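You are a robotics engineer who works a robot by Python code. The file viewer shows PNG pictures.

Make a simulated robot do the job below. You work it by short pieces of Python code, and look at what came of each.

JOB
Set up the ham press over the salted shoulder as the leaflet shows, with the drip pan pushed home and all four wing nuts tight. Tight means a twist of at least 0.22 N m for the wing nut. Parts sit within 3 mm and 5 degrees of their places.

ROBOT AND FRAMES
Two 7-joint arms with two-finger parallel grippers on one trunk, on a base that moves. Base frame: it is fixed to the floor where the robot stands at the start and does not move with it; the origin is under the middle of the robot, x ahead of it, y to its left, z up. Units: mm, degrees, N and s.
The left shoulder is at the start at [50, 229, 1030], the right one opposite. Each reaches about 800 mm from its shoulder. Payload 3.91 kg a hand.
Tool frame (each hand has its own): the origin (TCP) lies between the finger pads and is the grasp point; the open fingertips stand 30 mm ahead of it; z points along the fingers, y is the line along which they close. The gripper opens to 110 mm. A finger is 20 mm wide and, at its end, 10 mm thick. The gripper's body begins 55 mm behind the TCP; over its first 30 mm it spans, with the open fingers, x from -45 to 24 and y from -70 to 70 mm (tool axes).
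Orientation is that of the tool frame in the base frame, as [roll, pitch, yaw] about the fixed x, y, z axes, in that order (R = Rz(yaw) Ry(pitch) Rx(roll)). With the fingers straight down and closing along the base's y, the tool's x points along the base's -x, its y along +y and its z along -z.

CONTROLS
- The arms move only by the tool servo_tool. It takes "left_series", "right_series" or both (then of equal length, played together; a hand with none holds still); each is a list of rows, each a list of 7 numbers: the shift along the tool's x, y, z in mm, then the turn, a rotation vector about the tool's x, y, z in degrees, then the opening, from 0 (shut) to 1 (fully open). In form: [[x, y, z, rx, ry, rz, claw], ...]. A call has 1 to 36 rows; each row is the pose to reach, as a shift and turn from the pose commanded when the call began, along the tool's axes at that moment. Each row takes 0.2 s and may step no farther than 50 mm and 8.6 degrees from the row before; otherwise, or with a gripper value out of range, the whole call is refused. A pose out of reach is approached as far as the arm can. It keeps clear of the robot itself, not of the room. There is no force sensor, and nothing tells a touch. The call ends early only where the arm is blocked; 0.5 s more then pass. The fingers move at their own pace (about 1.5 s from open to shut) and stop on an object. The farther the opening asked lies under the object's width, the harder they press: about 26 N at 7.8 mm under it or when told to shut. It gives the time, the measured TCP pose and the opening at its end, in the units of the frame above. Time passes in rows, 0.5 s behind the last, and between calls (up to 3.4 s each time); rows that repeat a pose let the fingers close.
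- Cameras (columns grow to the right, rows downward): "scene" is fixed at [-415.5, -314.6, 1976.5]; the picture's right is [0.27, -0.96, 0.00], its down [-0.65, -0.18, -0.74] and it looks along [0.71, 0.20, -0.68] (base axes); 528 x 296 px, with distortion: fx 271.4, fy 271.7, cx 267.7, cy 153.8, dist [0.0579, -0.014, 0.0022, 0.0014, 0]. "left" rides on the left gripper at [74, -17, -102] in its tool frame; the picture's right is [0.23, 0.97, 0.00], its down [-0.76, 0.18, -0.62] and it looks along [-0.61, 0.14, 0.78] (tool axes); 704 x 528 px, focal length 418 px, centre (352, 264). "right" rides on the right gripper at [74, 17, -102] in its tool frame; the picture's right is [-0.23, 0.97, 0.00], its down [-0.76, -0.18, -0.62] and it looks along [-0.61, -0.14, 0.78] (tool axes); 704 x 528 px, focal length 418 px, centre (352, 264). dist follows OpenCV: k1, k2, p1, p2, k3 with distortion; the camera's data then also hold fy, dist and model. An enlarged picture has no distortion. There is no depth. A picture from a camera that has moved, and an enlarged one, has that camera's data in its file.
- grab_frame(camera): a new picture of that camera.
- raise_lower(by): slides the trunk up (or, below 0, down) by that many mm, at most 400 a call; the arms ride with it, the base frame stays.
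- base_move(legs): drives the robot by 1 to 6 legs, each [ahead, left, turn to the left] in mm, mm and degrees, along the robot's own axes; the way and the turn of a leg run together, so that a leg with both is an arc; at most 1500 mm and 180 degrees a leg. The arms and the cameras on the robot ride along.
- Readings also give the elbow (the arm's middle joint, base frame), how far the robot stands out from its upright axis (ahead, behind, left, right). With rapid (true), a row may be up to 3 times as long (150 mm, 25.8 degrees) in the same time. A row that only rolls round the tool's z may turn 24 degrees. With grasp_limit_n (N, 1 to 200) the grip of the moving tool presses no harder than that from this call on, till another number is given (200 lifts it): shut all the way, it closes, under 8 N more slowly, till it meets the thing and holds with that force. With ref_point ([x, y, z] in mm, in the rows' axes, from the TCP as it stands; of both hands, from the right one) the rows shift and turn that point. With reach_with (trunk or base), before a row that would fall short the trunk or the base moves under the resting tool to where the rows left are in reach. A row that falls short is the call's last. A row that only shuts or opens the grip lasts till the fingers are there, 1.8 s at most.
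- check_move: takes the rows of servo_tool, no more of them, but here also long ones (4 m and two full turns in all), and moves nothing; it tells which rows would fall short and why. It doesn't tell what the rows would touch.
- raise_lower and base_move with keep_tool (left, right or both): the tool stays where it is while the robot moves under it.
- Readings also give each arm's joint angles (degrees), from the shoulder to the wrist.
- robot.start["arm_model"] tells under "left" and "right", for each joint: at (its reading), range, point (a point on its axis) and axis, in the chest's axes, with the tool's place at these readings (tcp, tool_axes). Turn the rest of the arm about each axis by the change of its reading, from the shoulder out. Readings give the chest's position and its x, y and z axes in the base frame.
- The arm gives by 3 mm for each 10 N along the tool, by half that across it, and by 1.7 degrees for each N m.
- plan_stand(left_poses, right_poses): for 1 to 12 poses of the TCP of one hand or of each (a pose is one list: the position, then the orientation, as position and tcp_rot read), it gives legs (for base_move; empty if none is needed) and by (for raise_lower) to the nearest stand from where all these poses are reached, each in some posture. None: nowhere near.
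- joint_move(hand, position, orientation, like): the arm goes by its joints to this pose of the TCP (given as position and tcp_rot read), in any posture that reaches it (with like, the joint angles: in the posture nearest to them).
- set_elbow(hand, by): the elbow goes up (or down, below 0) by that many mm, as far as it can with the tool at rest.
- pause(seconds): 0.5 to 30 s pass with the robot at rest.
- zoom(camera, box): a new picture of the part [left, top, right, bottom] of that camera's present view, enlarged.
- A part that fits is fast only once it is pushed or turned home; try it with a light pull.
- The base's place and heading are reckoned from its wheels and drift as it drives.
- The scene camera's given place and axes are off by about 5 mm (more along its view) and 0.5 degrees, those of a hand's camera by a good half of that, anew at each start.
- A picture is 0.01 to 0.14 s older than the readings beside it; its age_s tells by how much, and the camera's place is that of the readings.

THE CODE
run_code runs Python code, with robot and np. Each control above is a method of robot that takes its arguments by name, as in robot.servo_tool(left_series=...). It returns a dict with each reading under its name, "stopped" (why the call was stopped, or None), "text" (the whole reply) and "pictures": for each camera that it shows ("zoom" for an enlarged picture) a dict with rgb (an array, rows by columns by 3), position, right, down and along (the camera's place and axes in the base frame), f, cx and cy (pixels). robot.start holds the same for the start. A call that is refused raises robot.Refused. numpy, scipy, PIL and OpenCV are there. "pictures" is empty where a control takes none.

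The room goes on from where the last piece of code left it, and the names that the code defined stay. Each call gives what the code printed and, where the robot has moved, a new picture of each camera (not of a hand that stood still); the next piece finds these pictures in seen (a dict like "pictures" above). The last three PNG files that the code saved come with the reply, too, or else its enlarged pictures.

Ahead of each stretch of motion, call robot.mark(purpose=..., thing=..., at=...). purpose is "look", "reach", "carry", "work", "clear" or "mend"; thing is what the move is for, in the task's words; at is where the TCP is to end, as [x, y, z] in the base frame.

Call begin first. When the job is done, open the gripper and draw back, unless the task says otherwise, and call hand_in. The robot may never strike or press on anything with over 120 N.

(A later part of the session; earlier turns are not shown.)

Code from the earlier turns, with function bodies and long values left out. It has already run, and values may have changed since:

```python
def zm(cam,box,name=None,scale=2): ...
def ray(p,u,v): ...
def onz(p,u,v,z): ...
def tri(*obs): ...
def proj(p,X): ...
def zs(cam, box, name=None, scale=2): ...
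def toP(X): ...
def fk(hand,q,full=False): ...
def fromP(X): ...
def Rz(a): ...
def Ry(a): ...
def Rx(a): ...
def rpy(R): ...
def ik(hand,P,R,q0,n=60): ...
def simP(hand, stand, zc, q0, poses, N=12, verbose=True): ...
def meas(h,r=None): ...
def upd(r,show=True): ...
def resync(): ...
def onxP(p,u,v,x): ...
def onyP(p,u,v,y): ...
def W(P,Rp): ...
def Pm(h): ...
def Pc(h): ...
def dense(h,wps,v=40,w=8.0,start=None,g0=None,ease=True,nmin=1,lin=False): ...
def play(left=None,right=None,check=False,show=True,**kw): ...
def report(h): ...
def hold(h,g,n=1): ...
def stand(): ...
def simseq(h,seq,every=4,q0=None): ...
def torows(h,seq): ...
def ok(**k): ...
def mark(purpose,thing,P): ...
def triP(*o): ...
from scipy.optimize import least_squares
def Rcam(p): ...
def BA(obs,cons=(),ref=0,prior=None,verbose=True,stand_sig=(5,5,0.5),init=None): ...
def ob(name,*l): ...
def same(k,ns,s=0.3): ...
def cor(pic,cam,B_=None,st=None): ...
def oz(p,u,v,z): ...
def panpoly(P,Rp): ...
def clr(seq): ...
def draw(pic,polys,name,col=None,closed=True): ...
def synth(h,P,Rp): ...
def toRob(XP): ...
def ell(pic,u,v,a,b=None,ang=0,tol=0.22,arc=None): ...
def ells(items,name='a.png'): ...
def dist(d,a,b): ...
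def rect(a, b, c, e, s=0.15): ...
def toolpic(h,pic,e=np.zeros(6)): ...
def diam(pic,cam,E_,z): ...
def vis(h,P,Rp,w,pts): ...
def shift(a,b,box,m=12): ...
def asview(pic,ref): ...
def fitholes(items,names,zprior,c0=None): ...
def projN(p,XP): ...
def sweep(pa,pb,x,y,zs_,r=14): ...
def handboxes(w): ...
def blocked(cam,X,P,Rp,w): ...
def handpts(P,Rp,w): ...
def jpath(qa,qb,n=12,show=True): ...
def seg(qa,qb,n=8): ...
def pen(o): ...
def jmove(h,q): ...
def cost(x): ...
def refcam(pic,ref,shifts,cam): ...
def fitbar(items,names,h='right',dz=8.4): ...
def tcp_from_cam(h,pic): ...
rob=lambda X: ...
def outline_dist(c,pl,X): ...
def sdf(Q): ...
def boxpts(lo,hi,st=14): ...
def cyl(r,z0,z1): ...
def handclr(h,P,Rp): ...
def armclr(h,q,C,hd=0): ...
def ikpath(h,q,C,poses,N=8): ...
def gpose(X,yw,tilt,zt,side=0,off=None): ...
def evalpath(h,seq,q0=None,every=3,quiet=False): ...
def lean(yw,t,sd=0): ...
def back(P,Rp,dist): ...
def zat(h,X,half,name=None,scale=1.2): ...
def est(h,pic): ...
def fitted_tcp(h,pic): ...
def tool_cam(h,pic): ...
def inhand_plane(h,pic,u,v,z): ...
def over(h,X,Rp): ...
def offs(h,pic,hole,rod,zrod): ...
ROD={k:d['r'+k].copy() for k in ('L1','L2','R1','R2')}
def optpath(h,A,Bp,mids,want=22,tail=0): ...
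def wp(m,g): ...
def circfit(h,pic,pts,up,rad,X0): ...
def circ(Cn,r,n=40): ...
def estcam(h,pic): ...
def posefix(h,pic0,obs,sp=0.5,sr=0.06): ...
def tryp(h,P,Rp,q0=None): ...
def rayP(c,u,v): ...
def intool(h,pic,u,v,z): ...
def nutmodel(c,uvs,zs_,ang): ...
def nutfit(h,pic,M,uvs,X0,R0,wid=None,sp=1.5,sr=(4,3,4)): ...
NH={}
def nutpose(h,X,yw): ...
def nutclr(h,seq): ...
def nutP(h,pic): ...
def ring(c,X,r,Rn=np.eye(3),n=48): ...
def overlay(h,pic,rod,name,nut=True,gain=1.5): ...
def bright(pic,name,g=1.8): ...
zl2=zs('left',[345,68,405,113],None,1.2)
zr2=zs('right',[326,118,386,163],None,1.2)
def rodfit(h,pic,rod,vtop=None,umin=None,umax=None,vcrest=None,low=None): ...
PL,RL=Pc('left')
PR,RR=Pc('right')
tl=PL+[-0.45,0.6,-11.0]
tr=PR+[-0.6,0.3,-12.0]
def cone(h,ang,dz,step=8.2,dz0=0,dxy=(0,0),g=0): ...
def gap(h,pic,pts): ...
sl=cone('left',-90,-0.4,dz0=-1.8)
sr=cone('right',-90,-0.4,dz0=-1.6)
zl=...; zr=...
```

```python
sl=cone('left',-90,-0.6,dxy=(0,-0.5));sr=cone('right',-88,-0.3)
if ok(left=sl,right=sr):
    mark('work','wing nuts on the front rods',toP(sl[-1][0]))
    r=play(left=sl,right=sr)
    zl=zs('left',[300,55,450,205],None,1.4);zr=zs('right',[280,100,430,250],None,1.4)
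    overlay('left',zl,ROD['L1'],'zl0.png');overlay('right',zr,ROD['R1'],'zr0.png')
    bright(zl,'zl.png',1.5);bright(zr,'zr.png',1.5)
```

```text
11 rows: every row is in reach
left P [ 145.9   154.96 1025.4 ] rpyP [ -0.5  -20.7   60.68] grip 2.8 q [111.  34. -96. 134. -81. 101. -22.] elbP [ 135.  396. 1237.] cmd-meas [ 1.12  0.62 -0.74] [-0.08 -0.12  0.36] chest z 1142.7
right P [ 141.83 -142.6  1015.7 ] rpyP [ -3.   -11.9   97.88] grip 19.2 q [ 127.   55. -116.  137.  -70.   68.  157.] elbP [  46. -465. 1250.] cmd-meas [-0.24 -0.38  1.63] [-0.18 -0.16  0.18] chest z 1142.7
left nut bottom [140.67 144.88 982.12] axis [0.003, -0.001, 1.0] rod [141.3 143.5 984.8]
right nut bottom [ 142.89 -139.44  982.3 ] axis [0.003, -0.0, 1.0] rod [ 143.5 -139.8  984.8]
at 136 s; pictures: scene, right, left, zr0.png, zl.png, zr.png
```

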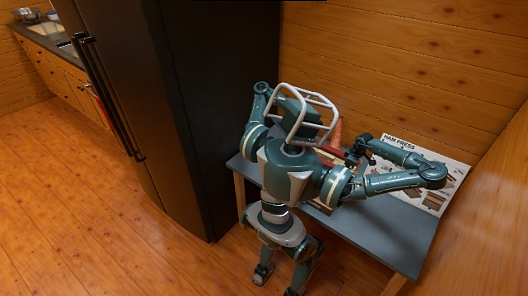

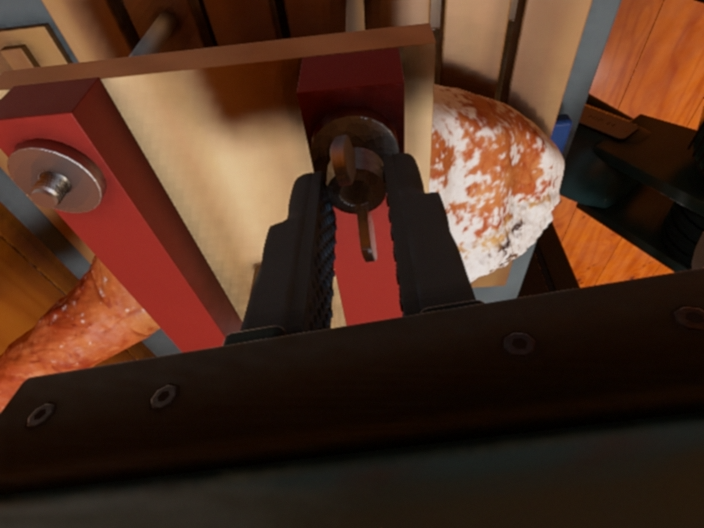

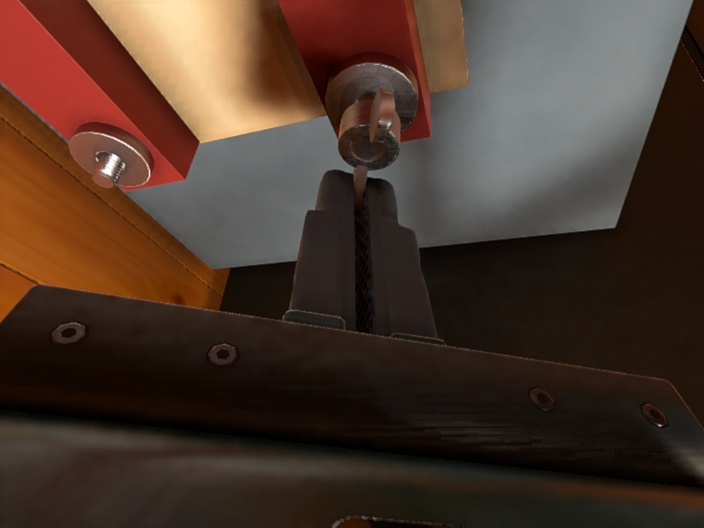

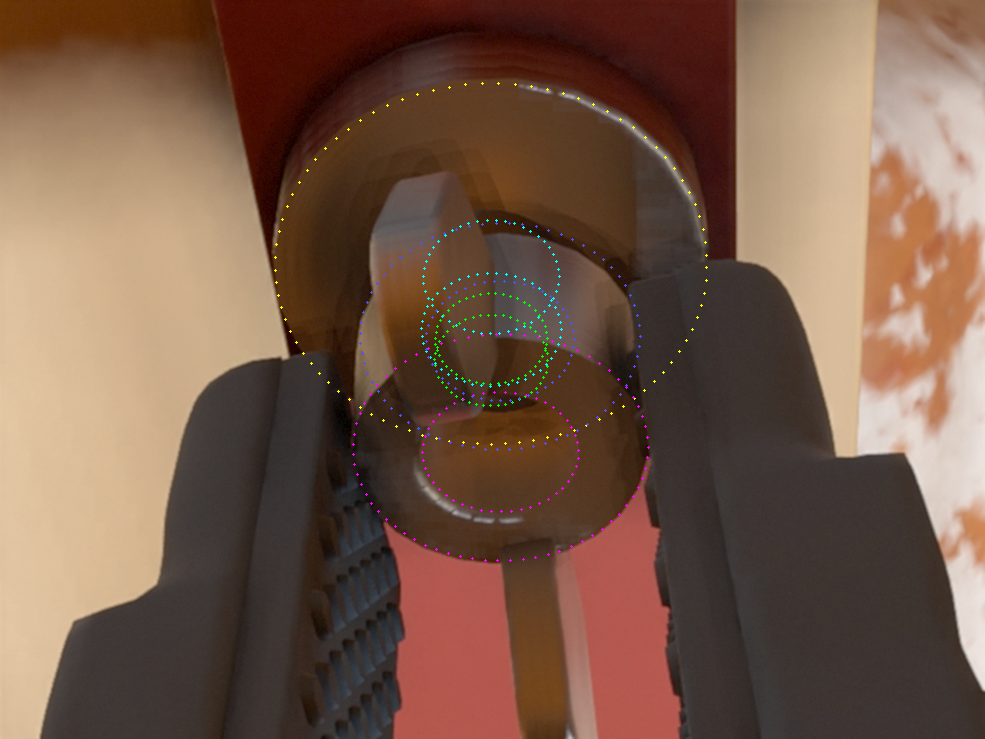

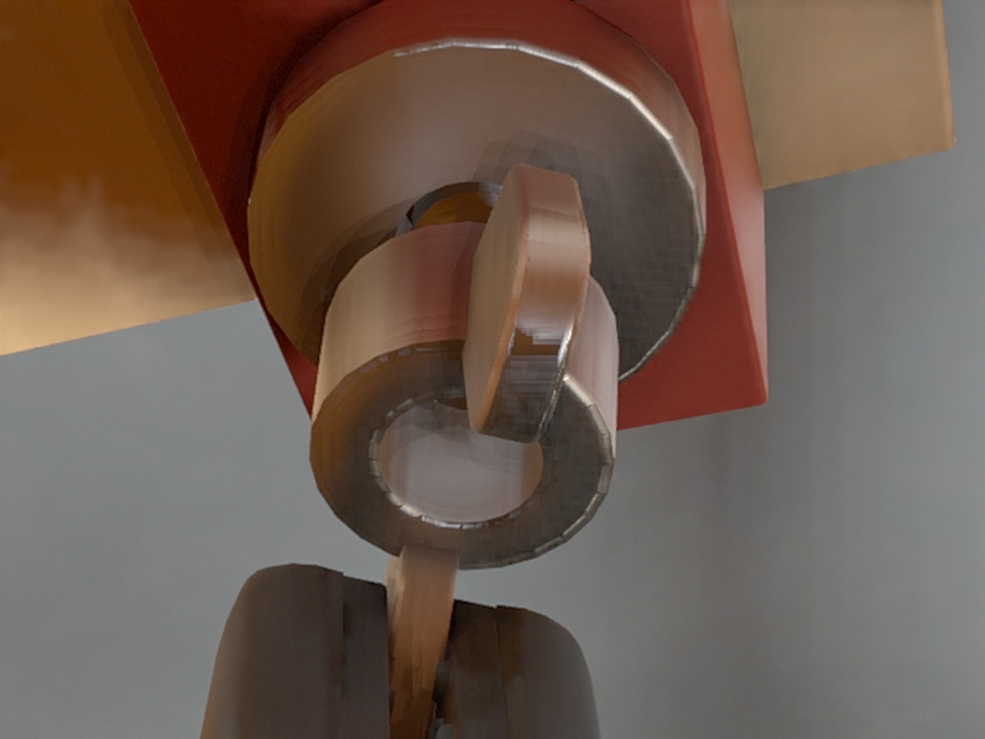

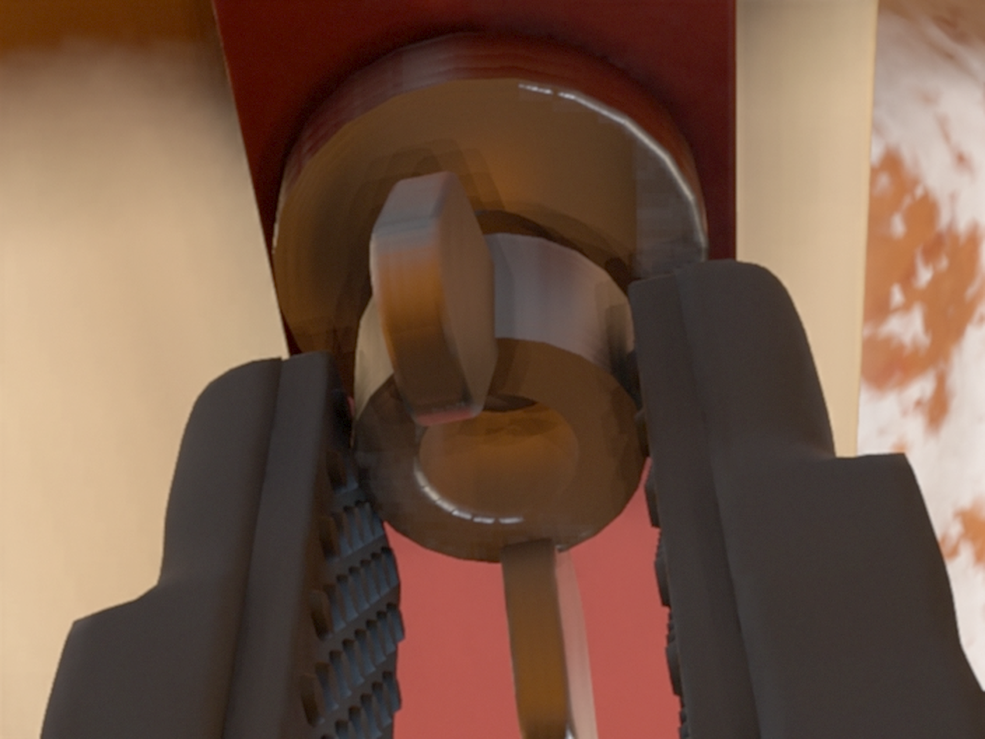

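```python
zl_b,zr_b=zl,zr
PL,RL=Pc('left');PR,RR=Pc('right')
mark('work','wing nuts on the front rods',PL+[0,0,4])
r=play(left=dense('left',[(PL+[0,0,4.0],RL,0)],v=3,nmin=2),right=dense('right',[(PR+[0,0,3.2],RR,0)],v=3,nmin=2))
zl=zs('left',[300,55,450,205],None,1.4);zr=zs('right',[280,100,430,250],None,1.4)
print('L washer',shift(zl_b,zl,(380,30,620,110),m=28),'nut',shift(zl_b,zl,(330,380,600,560),m=12))
print('R washer',shift(zr_b,zr,(400,40,680,140),m=28),'nut',shift(zr_b,zr,(400,400,620,600),m=12))
bright(zl,'zl.png',1.5);bright(zr,'zr.png',1.5)
```

```text
left P [ 146.03  154.91 1025.5 ] rpyP [ -0.3  -20.5   60.68] grip 2.8 q [111.  34. -96. 134. -81. 101. -22.] elbP [ 133.  396. 1240.] cmd-meas [0.99 0.67 3.16] [ 0.   -0.38  0.29] chest z 1142.6
right P [ 141.83 -142.6  1015.8 ] rpyP [ -2.9  -11.9   97.98] grip 19.2 q [ 127.   55. -116.  137.  -70.   68.  157.] elbP [  46. -465. 1250.] cmd-meas [-0.24 -0.38  4.73] [-0.16 -0.25  0.06] chest z 1142.6
L washer (array([-0.49,  0.16]), 0.886892557144165) nut (array([ 0.23, -0.2 ]), 0.9349587559700012)
R washer (array([ 0.35, -0.16]), 0.970775842666626) nut (array([ 0.11, -0.17]), 0.9848153591156006)
at 137 s; pictures: scene, zl.png, zr.png
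```

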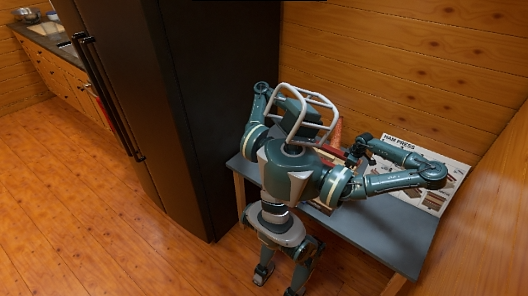

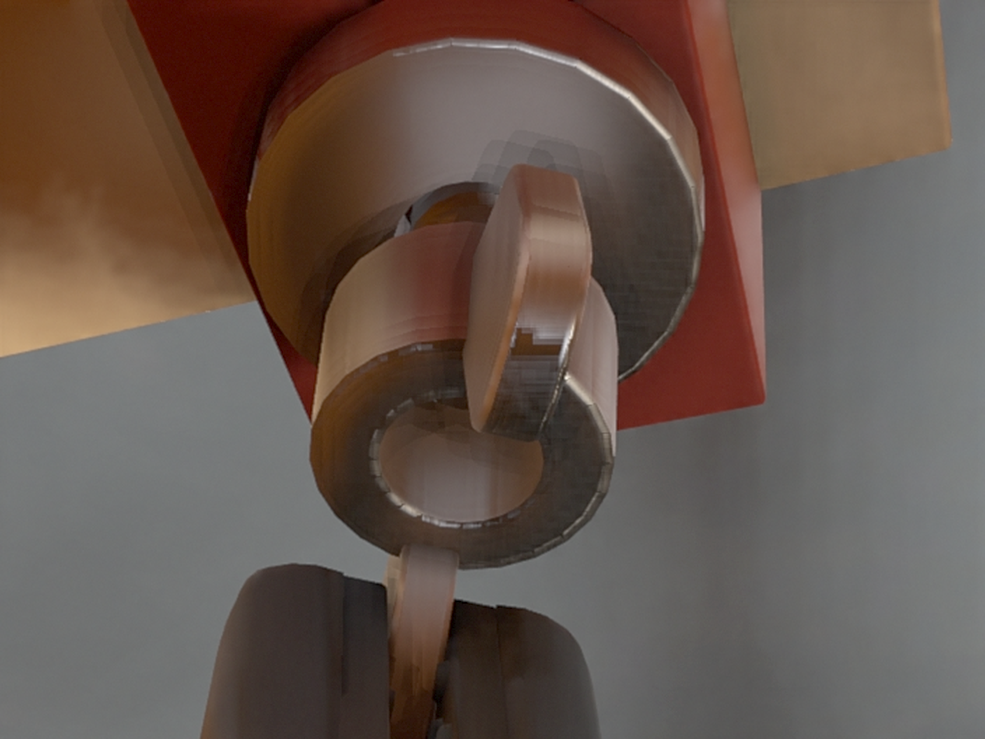

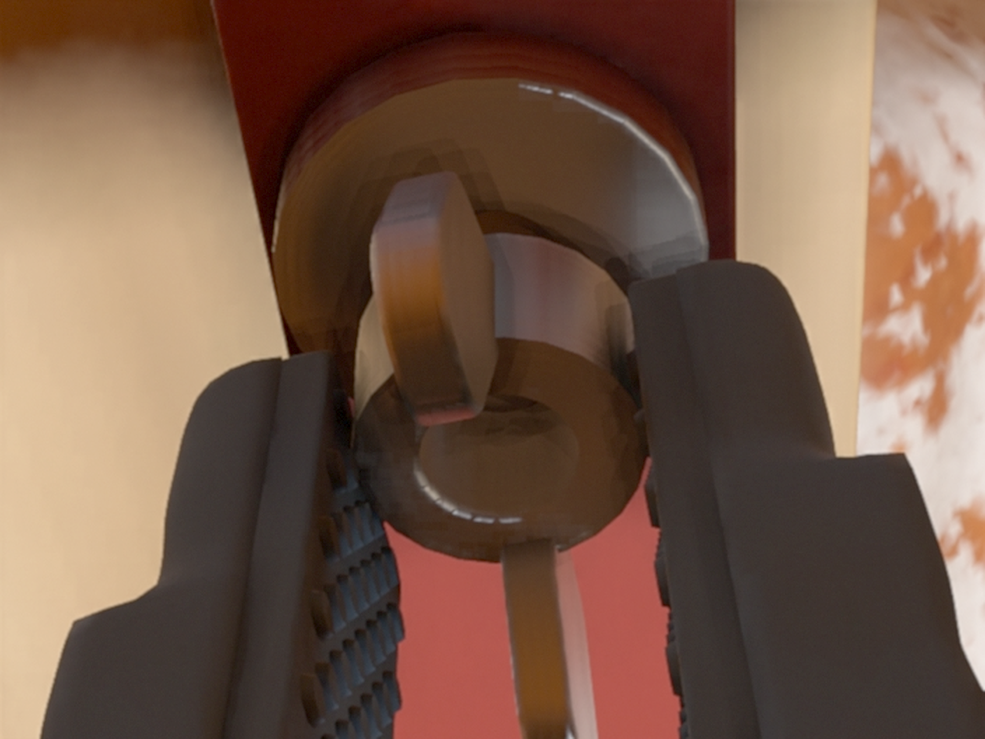

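```python
AX={'left':np.array([140.5,144.6])+[0.8,1.2],'right':np.array([143.4,-140.3])+[-0.3,-0.4]}
OZ={'left':1.7,'right':1.3}
YW={'left':60.5,'right':-261.0}
ZC={h:981.8+3+30+OZ[h] for h in AX}
def vp(h,yw,z,g): return (*W(np.r_[AX[h],z],lean(yw,0)),g)
def back(h,ang=180,n=8,gend=(0.36,0.26)):
    y0=YW[h];out=[]
    for i in range(1,n+1): out.append(vp(h,y0+ang*i/n,ZC[h],0.5 if i<=n-2 else gend[i-n+1]))
    YW[h]=y0+ang;return out
def turn(h,ang=180,dz=-0.75,n=8,g=0.1):
    y0=YW[h];z0=ZC[h];out=[vp(h,y0,z0,g)]
    for i in range(1,n+1): out.append(vp(h,y0-ang*i/n,z0+dz*i/n,g))
    YW[h]=y0-ang;ZC[h]=z0+dz;return out
S={}
for h in AX:
    s=hold(h,0.3,1)+dense(h,[(np.r_[AX[h],ZC[h]],lean(YW[h],0),0.5)],v=10,w=8.2,g0=0.42,ease=False,nmin=3)
    S[h]=s+back(h)
    print(len(S[h]));evalpath(h,S[h],every=4)
if ok(**S):
    mark('reach','wing nuts on the front rods',np.r_[AX['left'],ZC['left']])
    r=play(**S)
    zl=zs('left',[280,100,430,250],None,1.4);zr=zs('right',[280,100,430,250],None,1.4)
    bright(zl,'zl.png',1.5);bright(zr,'zr.png',1.5)
```

```text
12
3 [ 141.  146. 1016.] [105.  45. -91. 133. -76.  90. -32.] err 0/0 elb [ 108.  444. 1202.] hand 85 arm 73
7 [ 141.  146. 1016.] [111.  45. -98. 133. -74.  85.  57.] err 0/0 elb [ 102.  443. 1225.] hand 86 arm 74
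11 [ 141.  146. 1016.] [ 118.   44. -105.  133.  -72.   80.  145.] err 0/0 elb [  94.  439. 1250.] hand 86 arm 78
left 12 rows; min hand 85 arm 73 maxerr 0.0/0.0 elbow |y| 444
12
3 [ 143. -141. 1016.] [ 128.   44. -116.  133.  -69.   74.  161.] err 0/0 elb [  74. -424. 1281.] hand 85 arm 161
7 [ 143. -141. 1016.] [ 120.   47. -107.  133.  -72.   80.   73.] err 0/0 elb [  85. -432. 1251.] hand 85 arm 153
11 [ 143. -141. 1016.] [ 113.   48. -100.  133.  -74.   85.  -15.] err 0/0 elb [  92. -436. 1226.] hand 85 arm 149
right 12 rows; min hand 85 arm 121 maxerr 0.0/0.0 elbow |y| 464
12 rows: every row is in reach
left P [ 142.29  144.37 1015.4 ] rpyP [   0.2     0.   -119.12] grip 29.0 q [ 118.   44. -106.  133.  -72.   80.  146.] elbP [  97.  441. 1250.] cmd-meas [-0.99  1.43  1.1 ] [ 0.1   0.17 -0.38] chest z 1144.1
right P [ 144.35 -141.88 1015.8 ] rpyP [ -0.1    0.   -80.72] grip 28.9 q [112.  48. -99. 134. -74.  85. -16.] elbP [  92. -439. 1226.] cmd-meas [-1.25  1.18  0.3 ] [ 0.02 -0.1  -0.28] chest z 1144.1
at 140 s; pictures: scene, right, left, zl.png, zr.png
```

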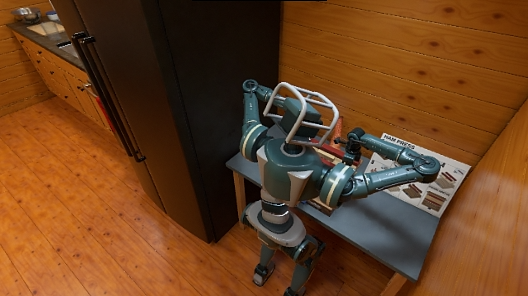

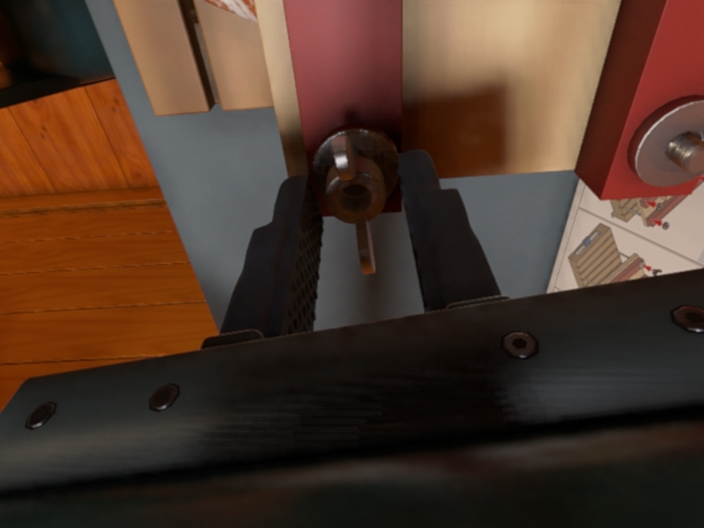

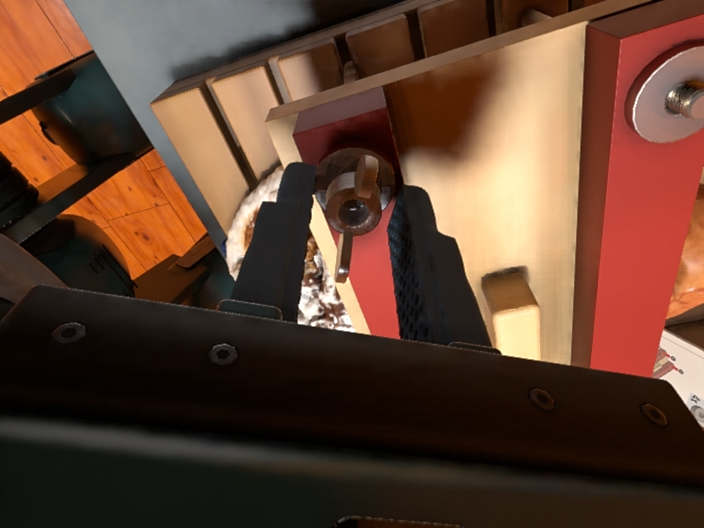

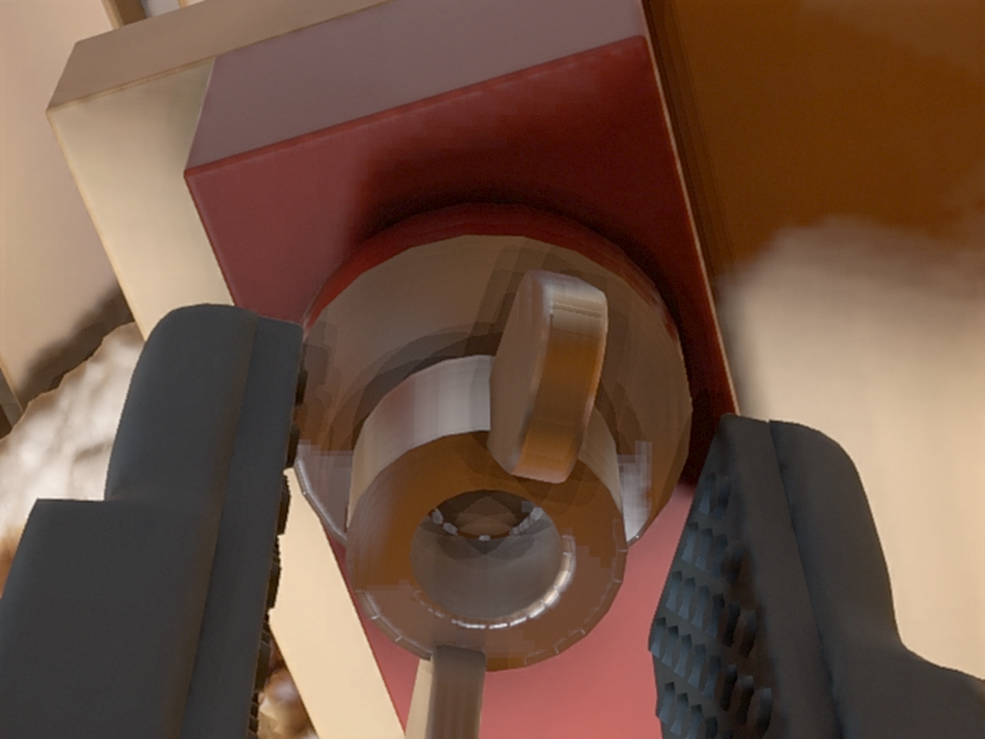

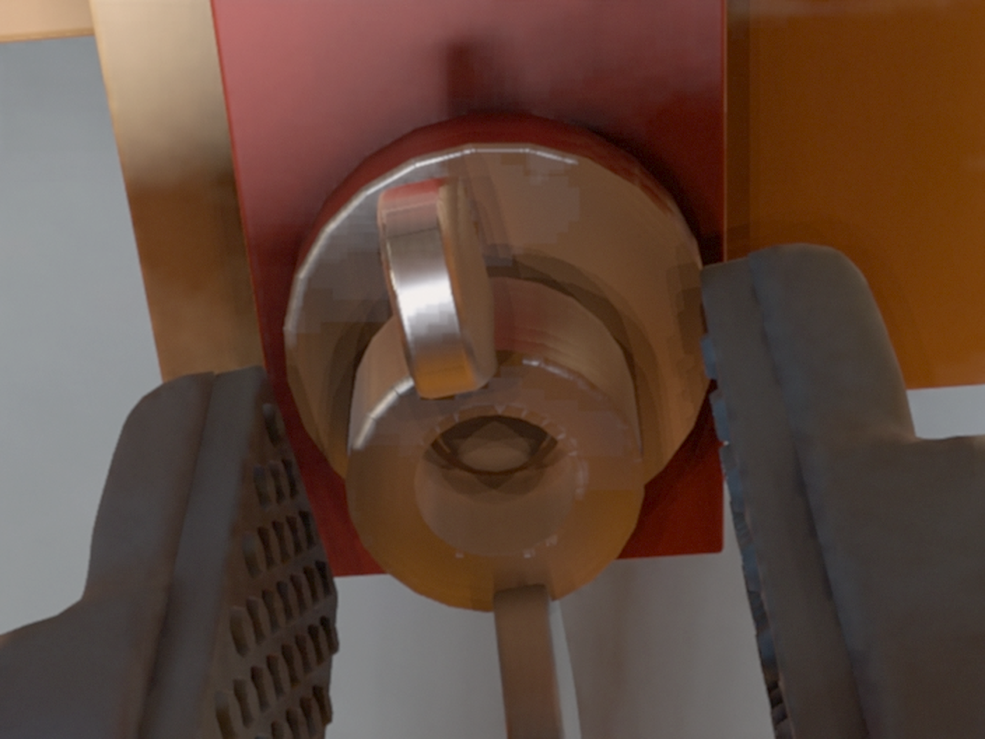

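```python
def hubfit(h,pic,uv,wid,z0=993.5):
    c=cor(pic,h)
    def w(z):
        X=oz(c,*uv,z);R_=ring(c,X,9.97,n=120);return R_[:,0].max()-R_[:,0].min()
    z=z0+(wid-w(z0))/(w(z0+1)-w(z0));P,Rp=tcp_from_cam(h,pic)
    for zz in (z,z0):
        X=oz(c,*uv,zz);print(h,'z %.1f'%zz,'hub',X,'in tool',Rp.T@(X-P),'cmd axis should be',(Pc(h)[0]+X-P)[:2])
hubfit('left',zl,(487,551),280);hubfit('right',zr,(495,482),297)
print(AX,tcp_from_cam('left',zl)[0],tcp_from_cam('right',zr)[0])
REF={'left':[zl],'right':[zr]}
```

```text
left z 992.4 hub [140.81 142.98 992.42] in tool [-1.04  0.28 22.68] cmd axis should be [141.11 144.73]
left z 993.5 hub [140.99 143.62 993.5 ] in tool [-0.4   0.13 21.61] cmd axis should be [141.29 145.37]
right z 992.4 hub [ 142.61 -139.13  992.41] in tool [ 1.78 -0.62 22.01] cmd axis should be [ 142.25 -138.99]
right z 993.5 hub [ 142.64 -138.52  993.5 ] in tool [ 2.39 -0.5  20.92] cmd axis should be [ 142.28 -138.37]
{'left': array([141.3, 145.8]), 'right': array([ 143.1, -140.7])} [ 141.    144.05 1015.11] [ 143.46 -140.84 1014.42]
at 140 s; pictures: none, as the robot has not moved
```

```python
AX['right']=np.array([142.6,-139.4]);AX['left']=np.array([141.3,145.4])
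def opening(h): return [vp(h,YW[h],ZC[h],0.3)]
sv=(dict(YW),dict(ZC))
S={}
for h,a in (('left',180),('right',160)):
    S[h]=[vp(h,YW[h],ZC[h],0.22)]+turn(h,a,dz=-0.75*a/180);S[h]+=opening(h)+back(h)
mark('work','wing nuts on the front rods',np.r_[AX['left'],ZC['left']])
try:
    r=play(**S)
    zl=zs('left',[280,100,430,250],None,1.4);zr=zs('right',[280,100,430,250],None,1.4)
    bright(zl,'zl.png',1.5);bright(zr,'zr.png',1.5);REF['left'].append(zl);REF['right'].append(zr)
except robot.Refused as e:
    print('refused',e);YW,ZC=sv
```

```text
left P [ 140.36  144.32 1014.3 ] rpyP [   0.     -0.1  -119.52] grip 28.8 q [ 118.   44. -105.  133.  -72.   80.  145.] elbP [  93.  436. 1250.] cmd-meas [0.94 1.08 1.45] [ 0.09 -0.05  0.02] chest z 1143.1
right P [ 143.74 -138.34 1014.2 ] rpyP [  0.2    0.1  -60.92] grip 28.9 q [112.  48. -99. 134. -75.  85. -35.] elbP [  94. -435. 1223.] cmd-meas [-1.14 -1.06  1.23] [-0.18  0.13 -0.08] chest z 1143.1
at 145 s; pictures: scene, right, zl.png, zr.png
```

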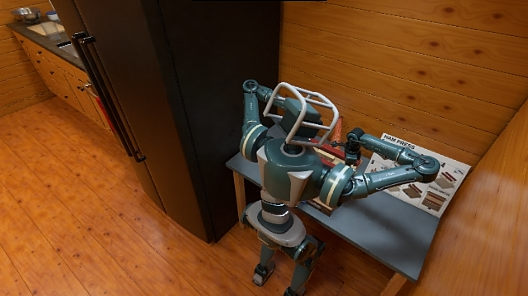

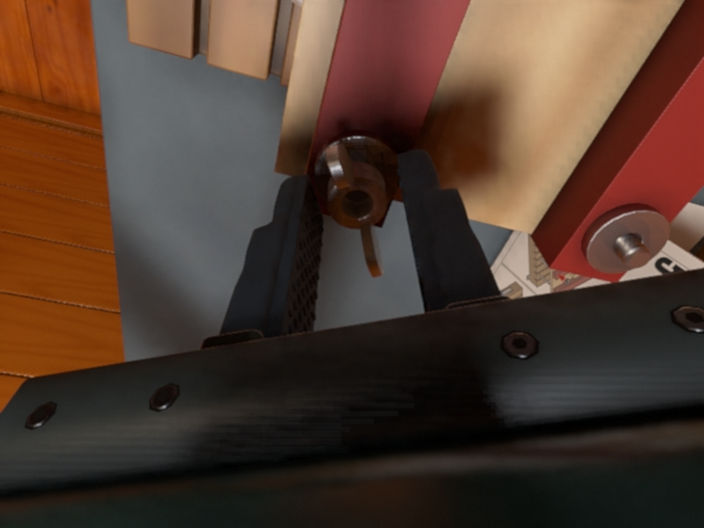

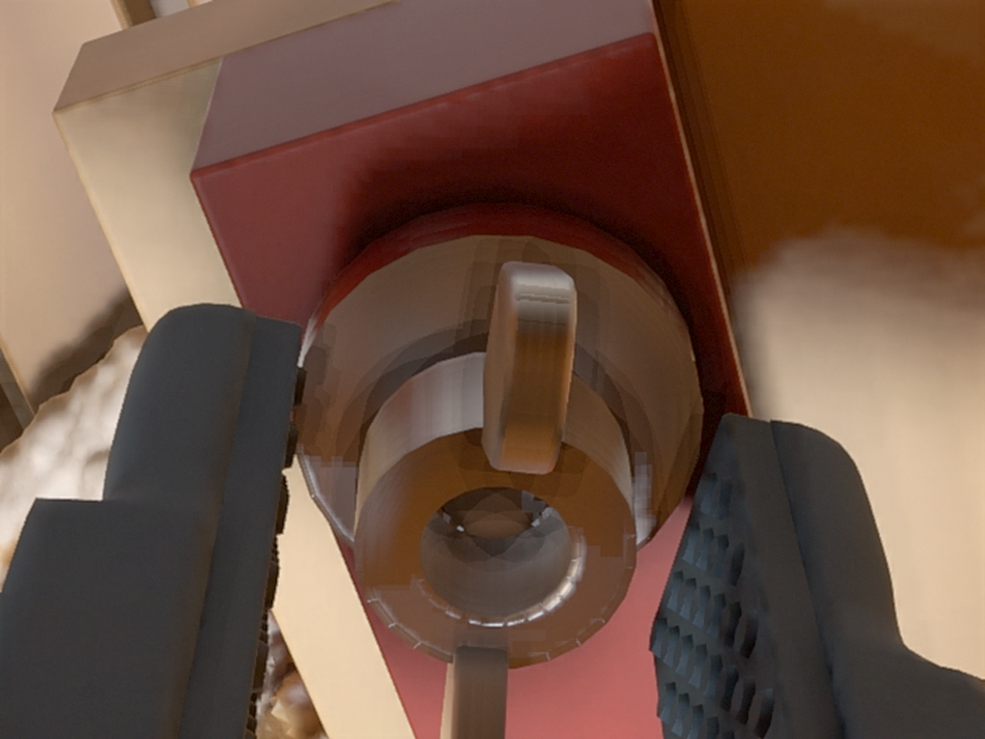

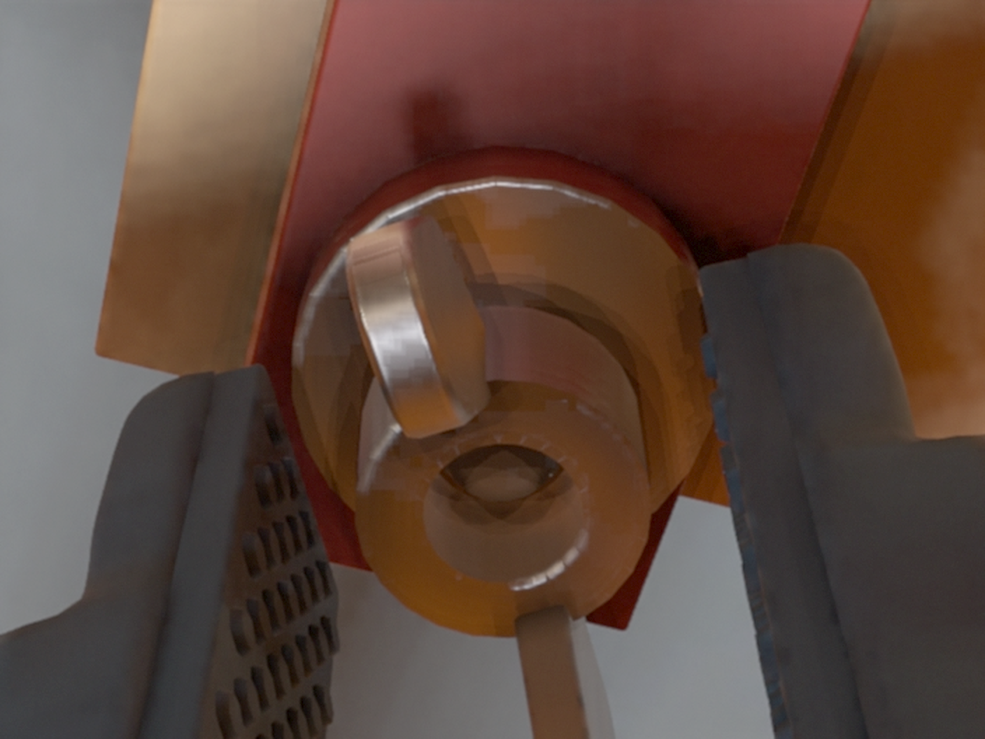

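```python
def turn(h,ang=184,dz=-0.75,g=0.1):
    y0=YW[h];z0=ZC[h];out=[vp(h,y0,z0,g)];fr=np.cumsum([23.9]*7+[16.7])/184.
    for f in fr: out.append(vp(h,y0-ang*f,z0+dz*f,g))
    YW[h]=y0-ang;ZC[h]=z0+dz;return out
def cycles(n,hands=('left','right'),ang=184):
    S={h:[] for h in hands}
    for h in hands:
        for k in range(n): S[h]+=turn(h,ang);S[h]+=opening(h)+back(h,ang)
    return S
def look2(name=True):
    global zl,zr
    zl=zs('left',[280,110,430,260],None,1.4);zr=zs('right',[280,110,430,260],None,1.4)
    bright(zl,'zl.png',1.5);bright(zr,'zr.png',1.5);REF['left'].append(zl);REF['right'].append(zr)
S=cycles(2)
mark('work','wing nuts on the front rods',np.r_[AX['left'],ZC['left']])
r=play(**S);look2()
```

```text
left P [ 140.27  143.75 1013.2 ] rpyP [   0.3     0.   -119.22] grip 28.7 q [ 118.   43. -106.  133.  -72.   79.  146.] elbP [  94.  440. 1251.] cmd-meas [1.03 1.65 1.05] [ 0.15  0.26 -0.28] chest z 1143.2
right P [ 142.7  -138.45 1012.  ] rpyP [ -0.1    0.1  -60.82] grip 28.2 q [111.  48. -98. 134. -75.  86. -35.] elbP [  93. -435. 1218.] cmd-meas [-0.1  -0.95  1.93] [-0.04 -0.14 -0.18] chest z 1143.2
at 155 s; pictures: scene, zl.png, zr.png
```

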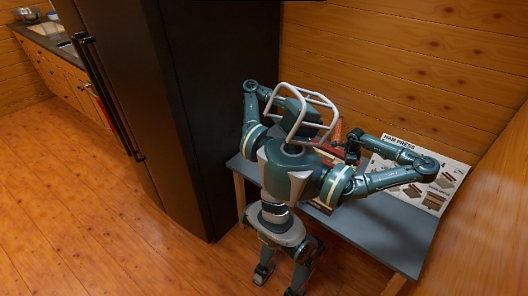

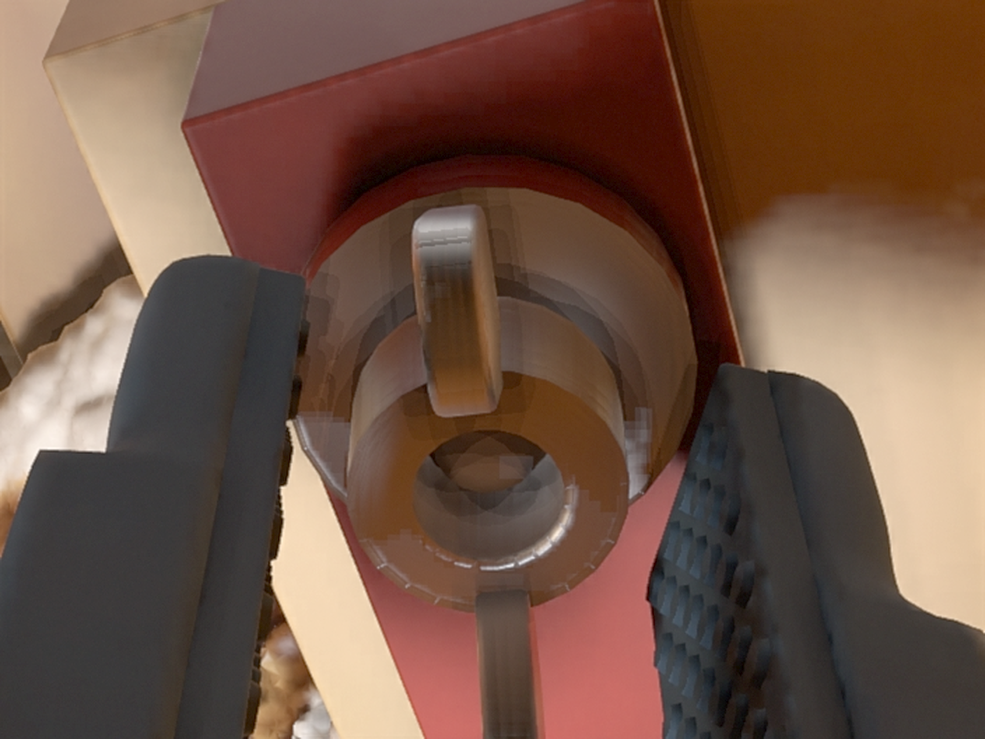

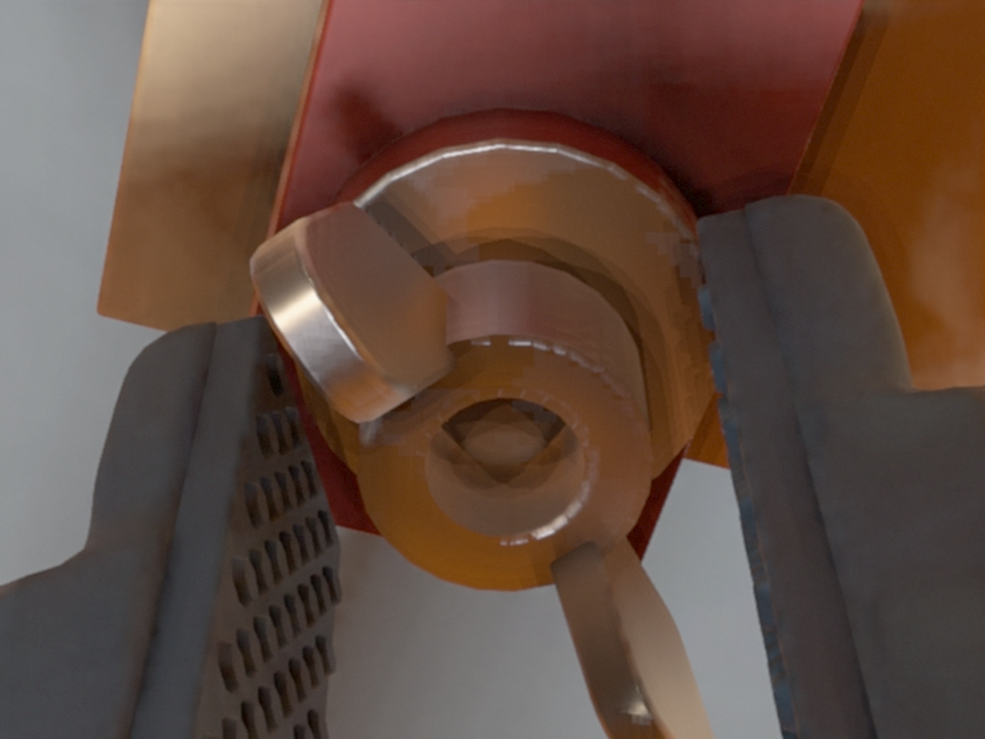

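```python
def back(h,ang=180,n=8,gend=(0.46,0.38)):
    y0=YW[h];out=[]
    for i in range(1,n+1): out.append(vp(h,y0+ang*i/n,ZC[h],0.5 if i<=n-2 else gend[i-n+1]))
    YW[h]=y0+ang;return out
def turn(h,ang=184,dz=None,g=0.0):
    dz=-1.5*(ang-4)/360 if dz is None else dz
    y0=YW[h];z0=ZC[h];out=[vp(h,y0,z0,g)];st=min(23.9,ang/7.5);fr=np.r_[st*np.arange(1,8),ang]/ang
    for f in fr: out.append(vp(h,y0-ang*f,z0+dz*f,g))
    YW[h]=y0-ang;ZC[h]=z0+dz;return out
S={}
for h,al,a,b in (('left',8,190,182),('right',23,184,184)):
    YW[h]+=al;S[h]=[vp(h,YW[h],ZC[h],0.33)]+turn(h,a)+opening(h)+back(h,b)+turn(h,a)
mark('work','wing nuts on the front rods',np.r_[AX['left'],ZC['left']])
r=play(show=False,**S)
if not r['stopped']:
    S={h:opening(h)+back(h,184) for h in AX}
    r=play(**S);look2();print(YW,ZC)
```

```text
left P [ 140.62  144.21 1012.2 ] rpyP [   0.1     0.   -125.32] grip 42.2 q [ 117.   44. -105.  133.  -73.   80.  140.] elbP [  97.  439. 1250.] cmd-meas [0.68 1.19 0.5 ] [ 0.06  0.08 -0.18] chest z 1145.2
right P [ 143.86 -138.62 1010.9 ] rpyP [ -0.     0.2  -37.72] grip 41.9 q [109.  48. -97. 133. -76.  86. -58.] elbP [  95. -434. 1216.] cmd-meas [-1.26 -0.78  1.53] [-0.12 -0.16 -0.28] chest z 1145.2
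{'left': 234.5, 'right': -38.0} {'left': 1012.7, 'right': 1012.4333333333333}
at 165 s; pictures: scene, right, left, zl.png, zr.png
```

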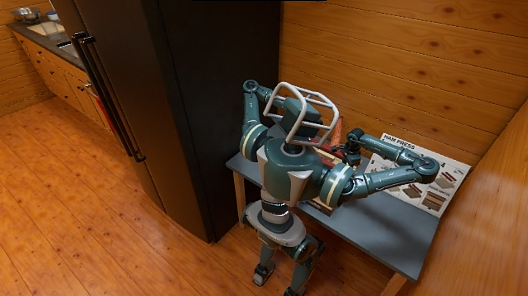

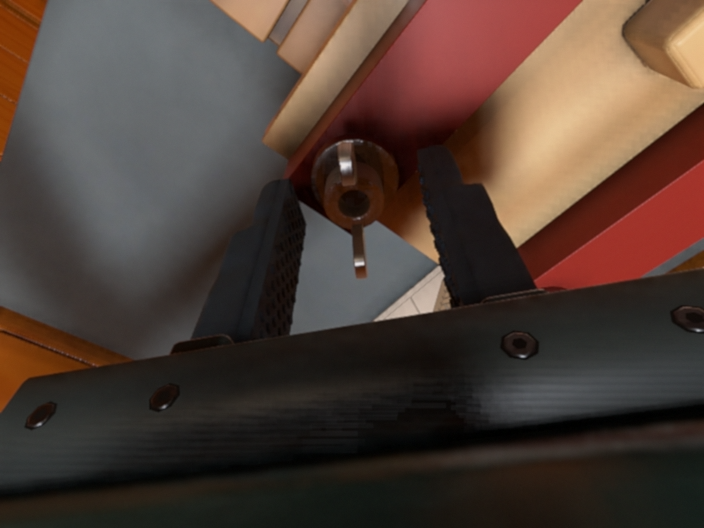

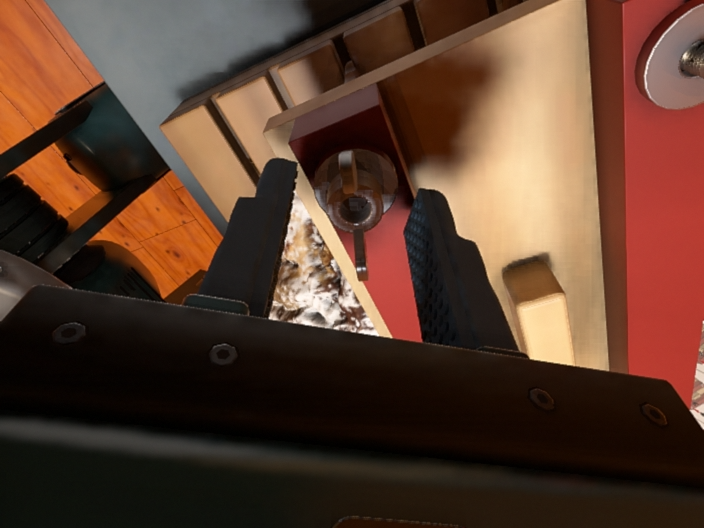

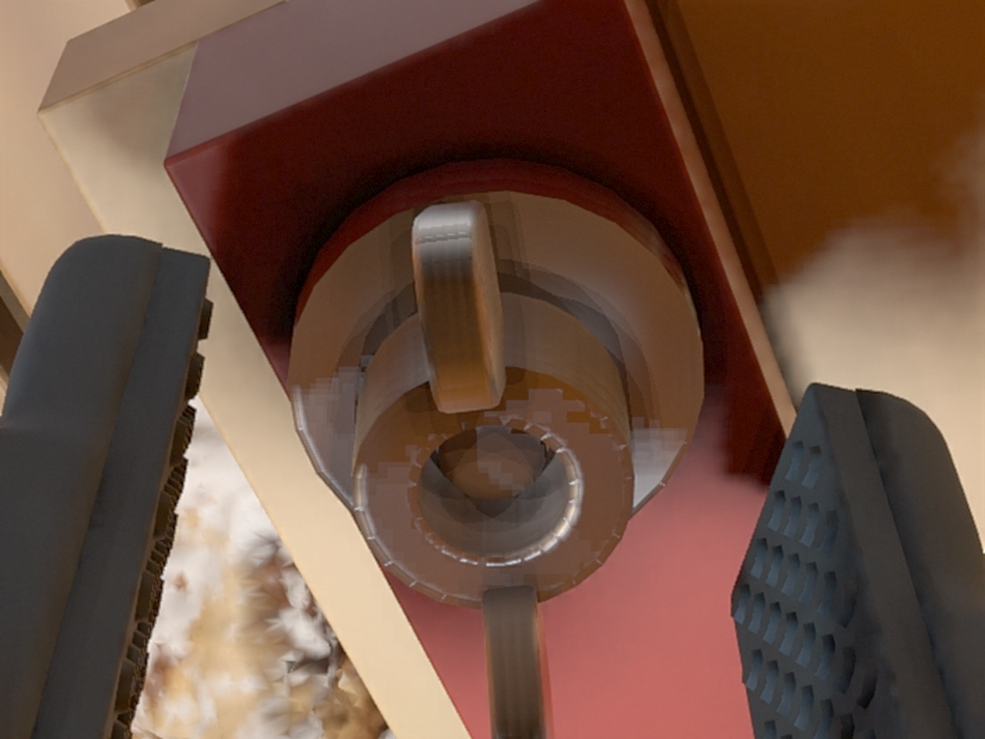

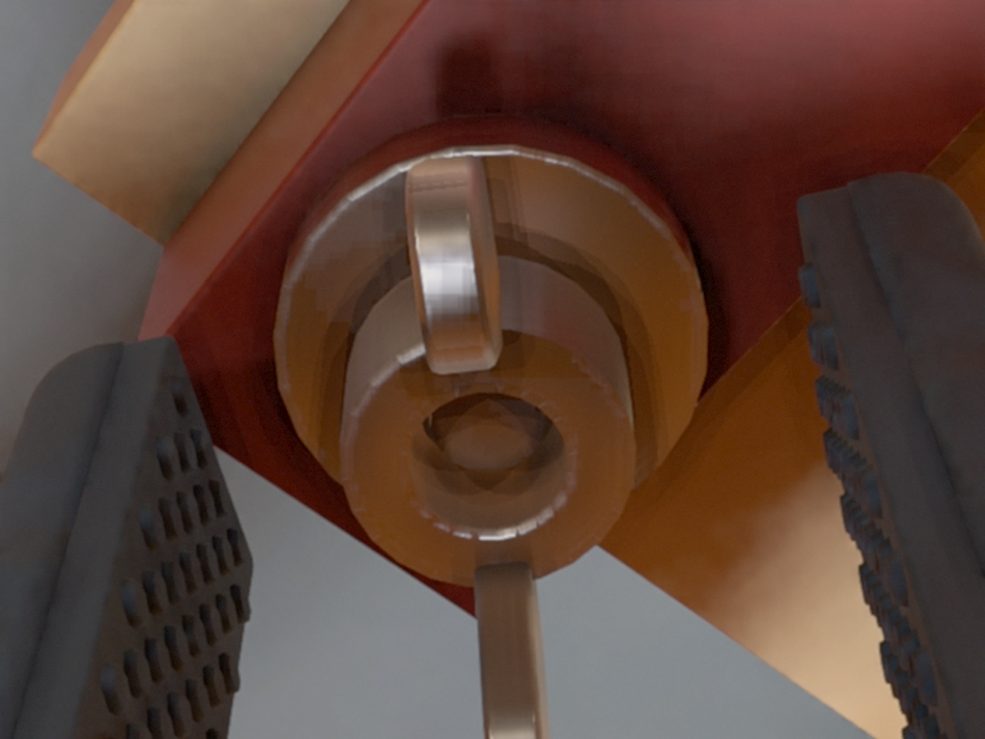

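```python
S={}
for h,al,a,b in (('left',14,188,188),('right',-3,180,180)):
    YW[h]+=al;S[h]=[vp(h,YW[h],ZC[h],0.33)]+turn(h,a)+opening(h)+back(h,b)+turn(h,a)
mark('work','wing nuts on the front rods',np.r_[AX['left'],ZC['left']])
r=play(**S)
look2();print(YW,ZC)
```

```text
left P [ 141.54  145.14 1010.9 ] rpyP [ 0.1   0.1  60.68] grip 17.6 q [104.  45. -92. 133. -77.  89. -32.] elbP [ 109.  444. 1201.] cmd-meas [-0.24  0.26  0.27] [ 0.04 -0.14 -0.18] chest z 1142.3
right P [ 143.77 -139.2  1009.7 ] rpyP [ -0.1   -0.1  139.18] grip 18.8 q [ 123.   46. -112.  134.  -71.   77.  123.] elbP [  80. -428. 1257.] cmd-meas [-1.17 -0.2   1.27] [-0.14 -0.01 -0.18] chest z 1142.3
{'left': 60.5, 'right': -221.0} {'left': 1011.1666666666667, 'right': 1010.9666666666666}
at 173 s; pictures: scene, right, left, zl.png, zr.png
```

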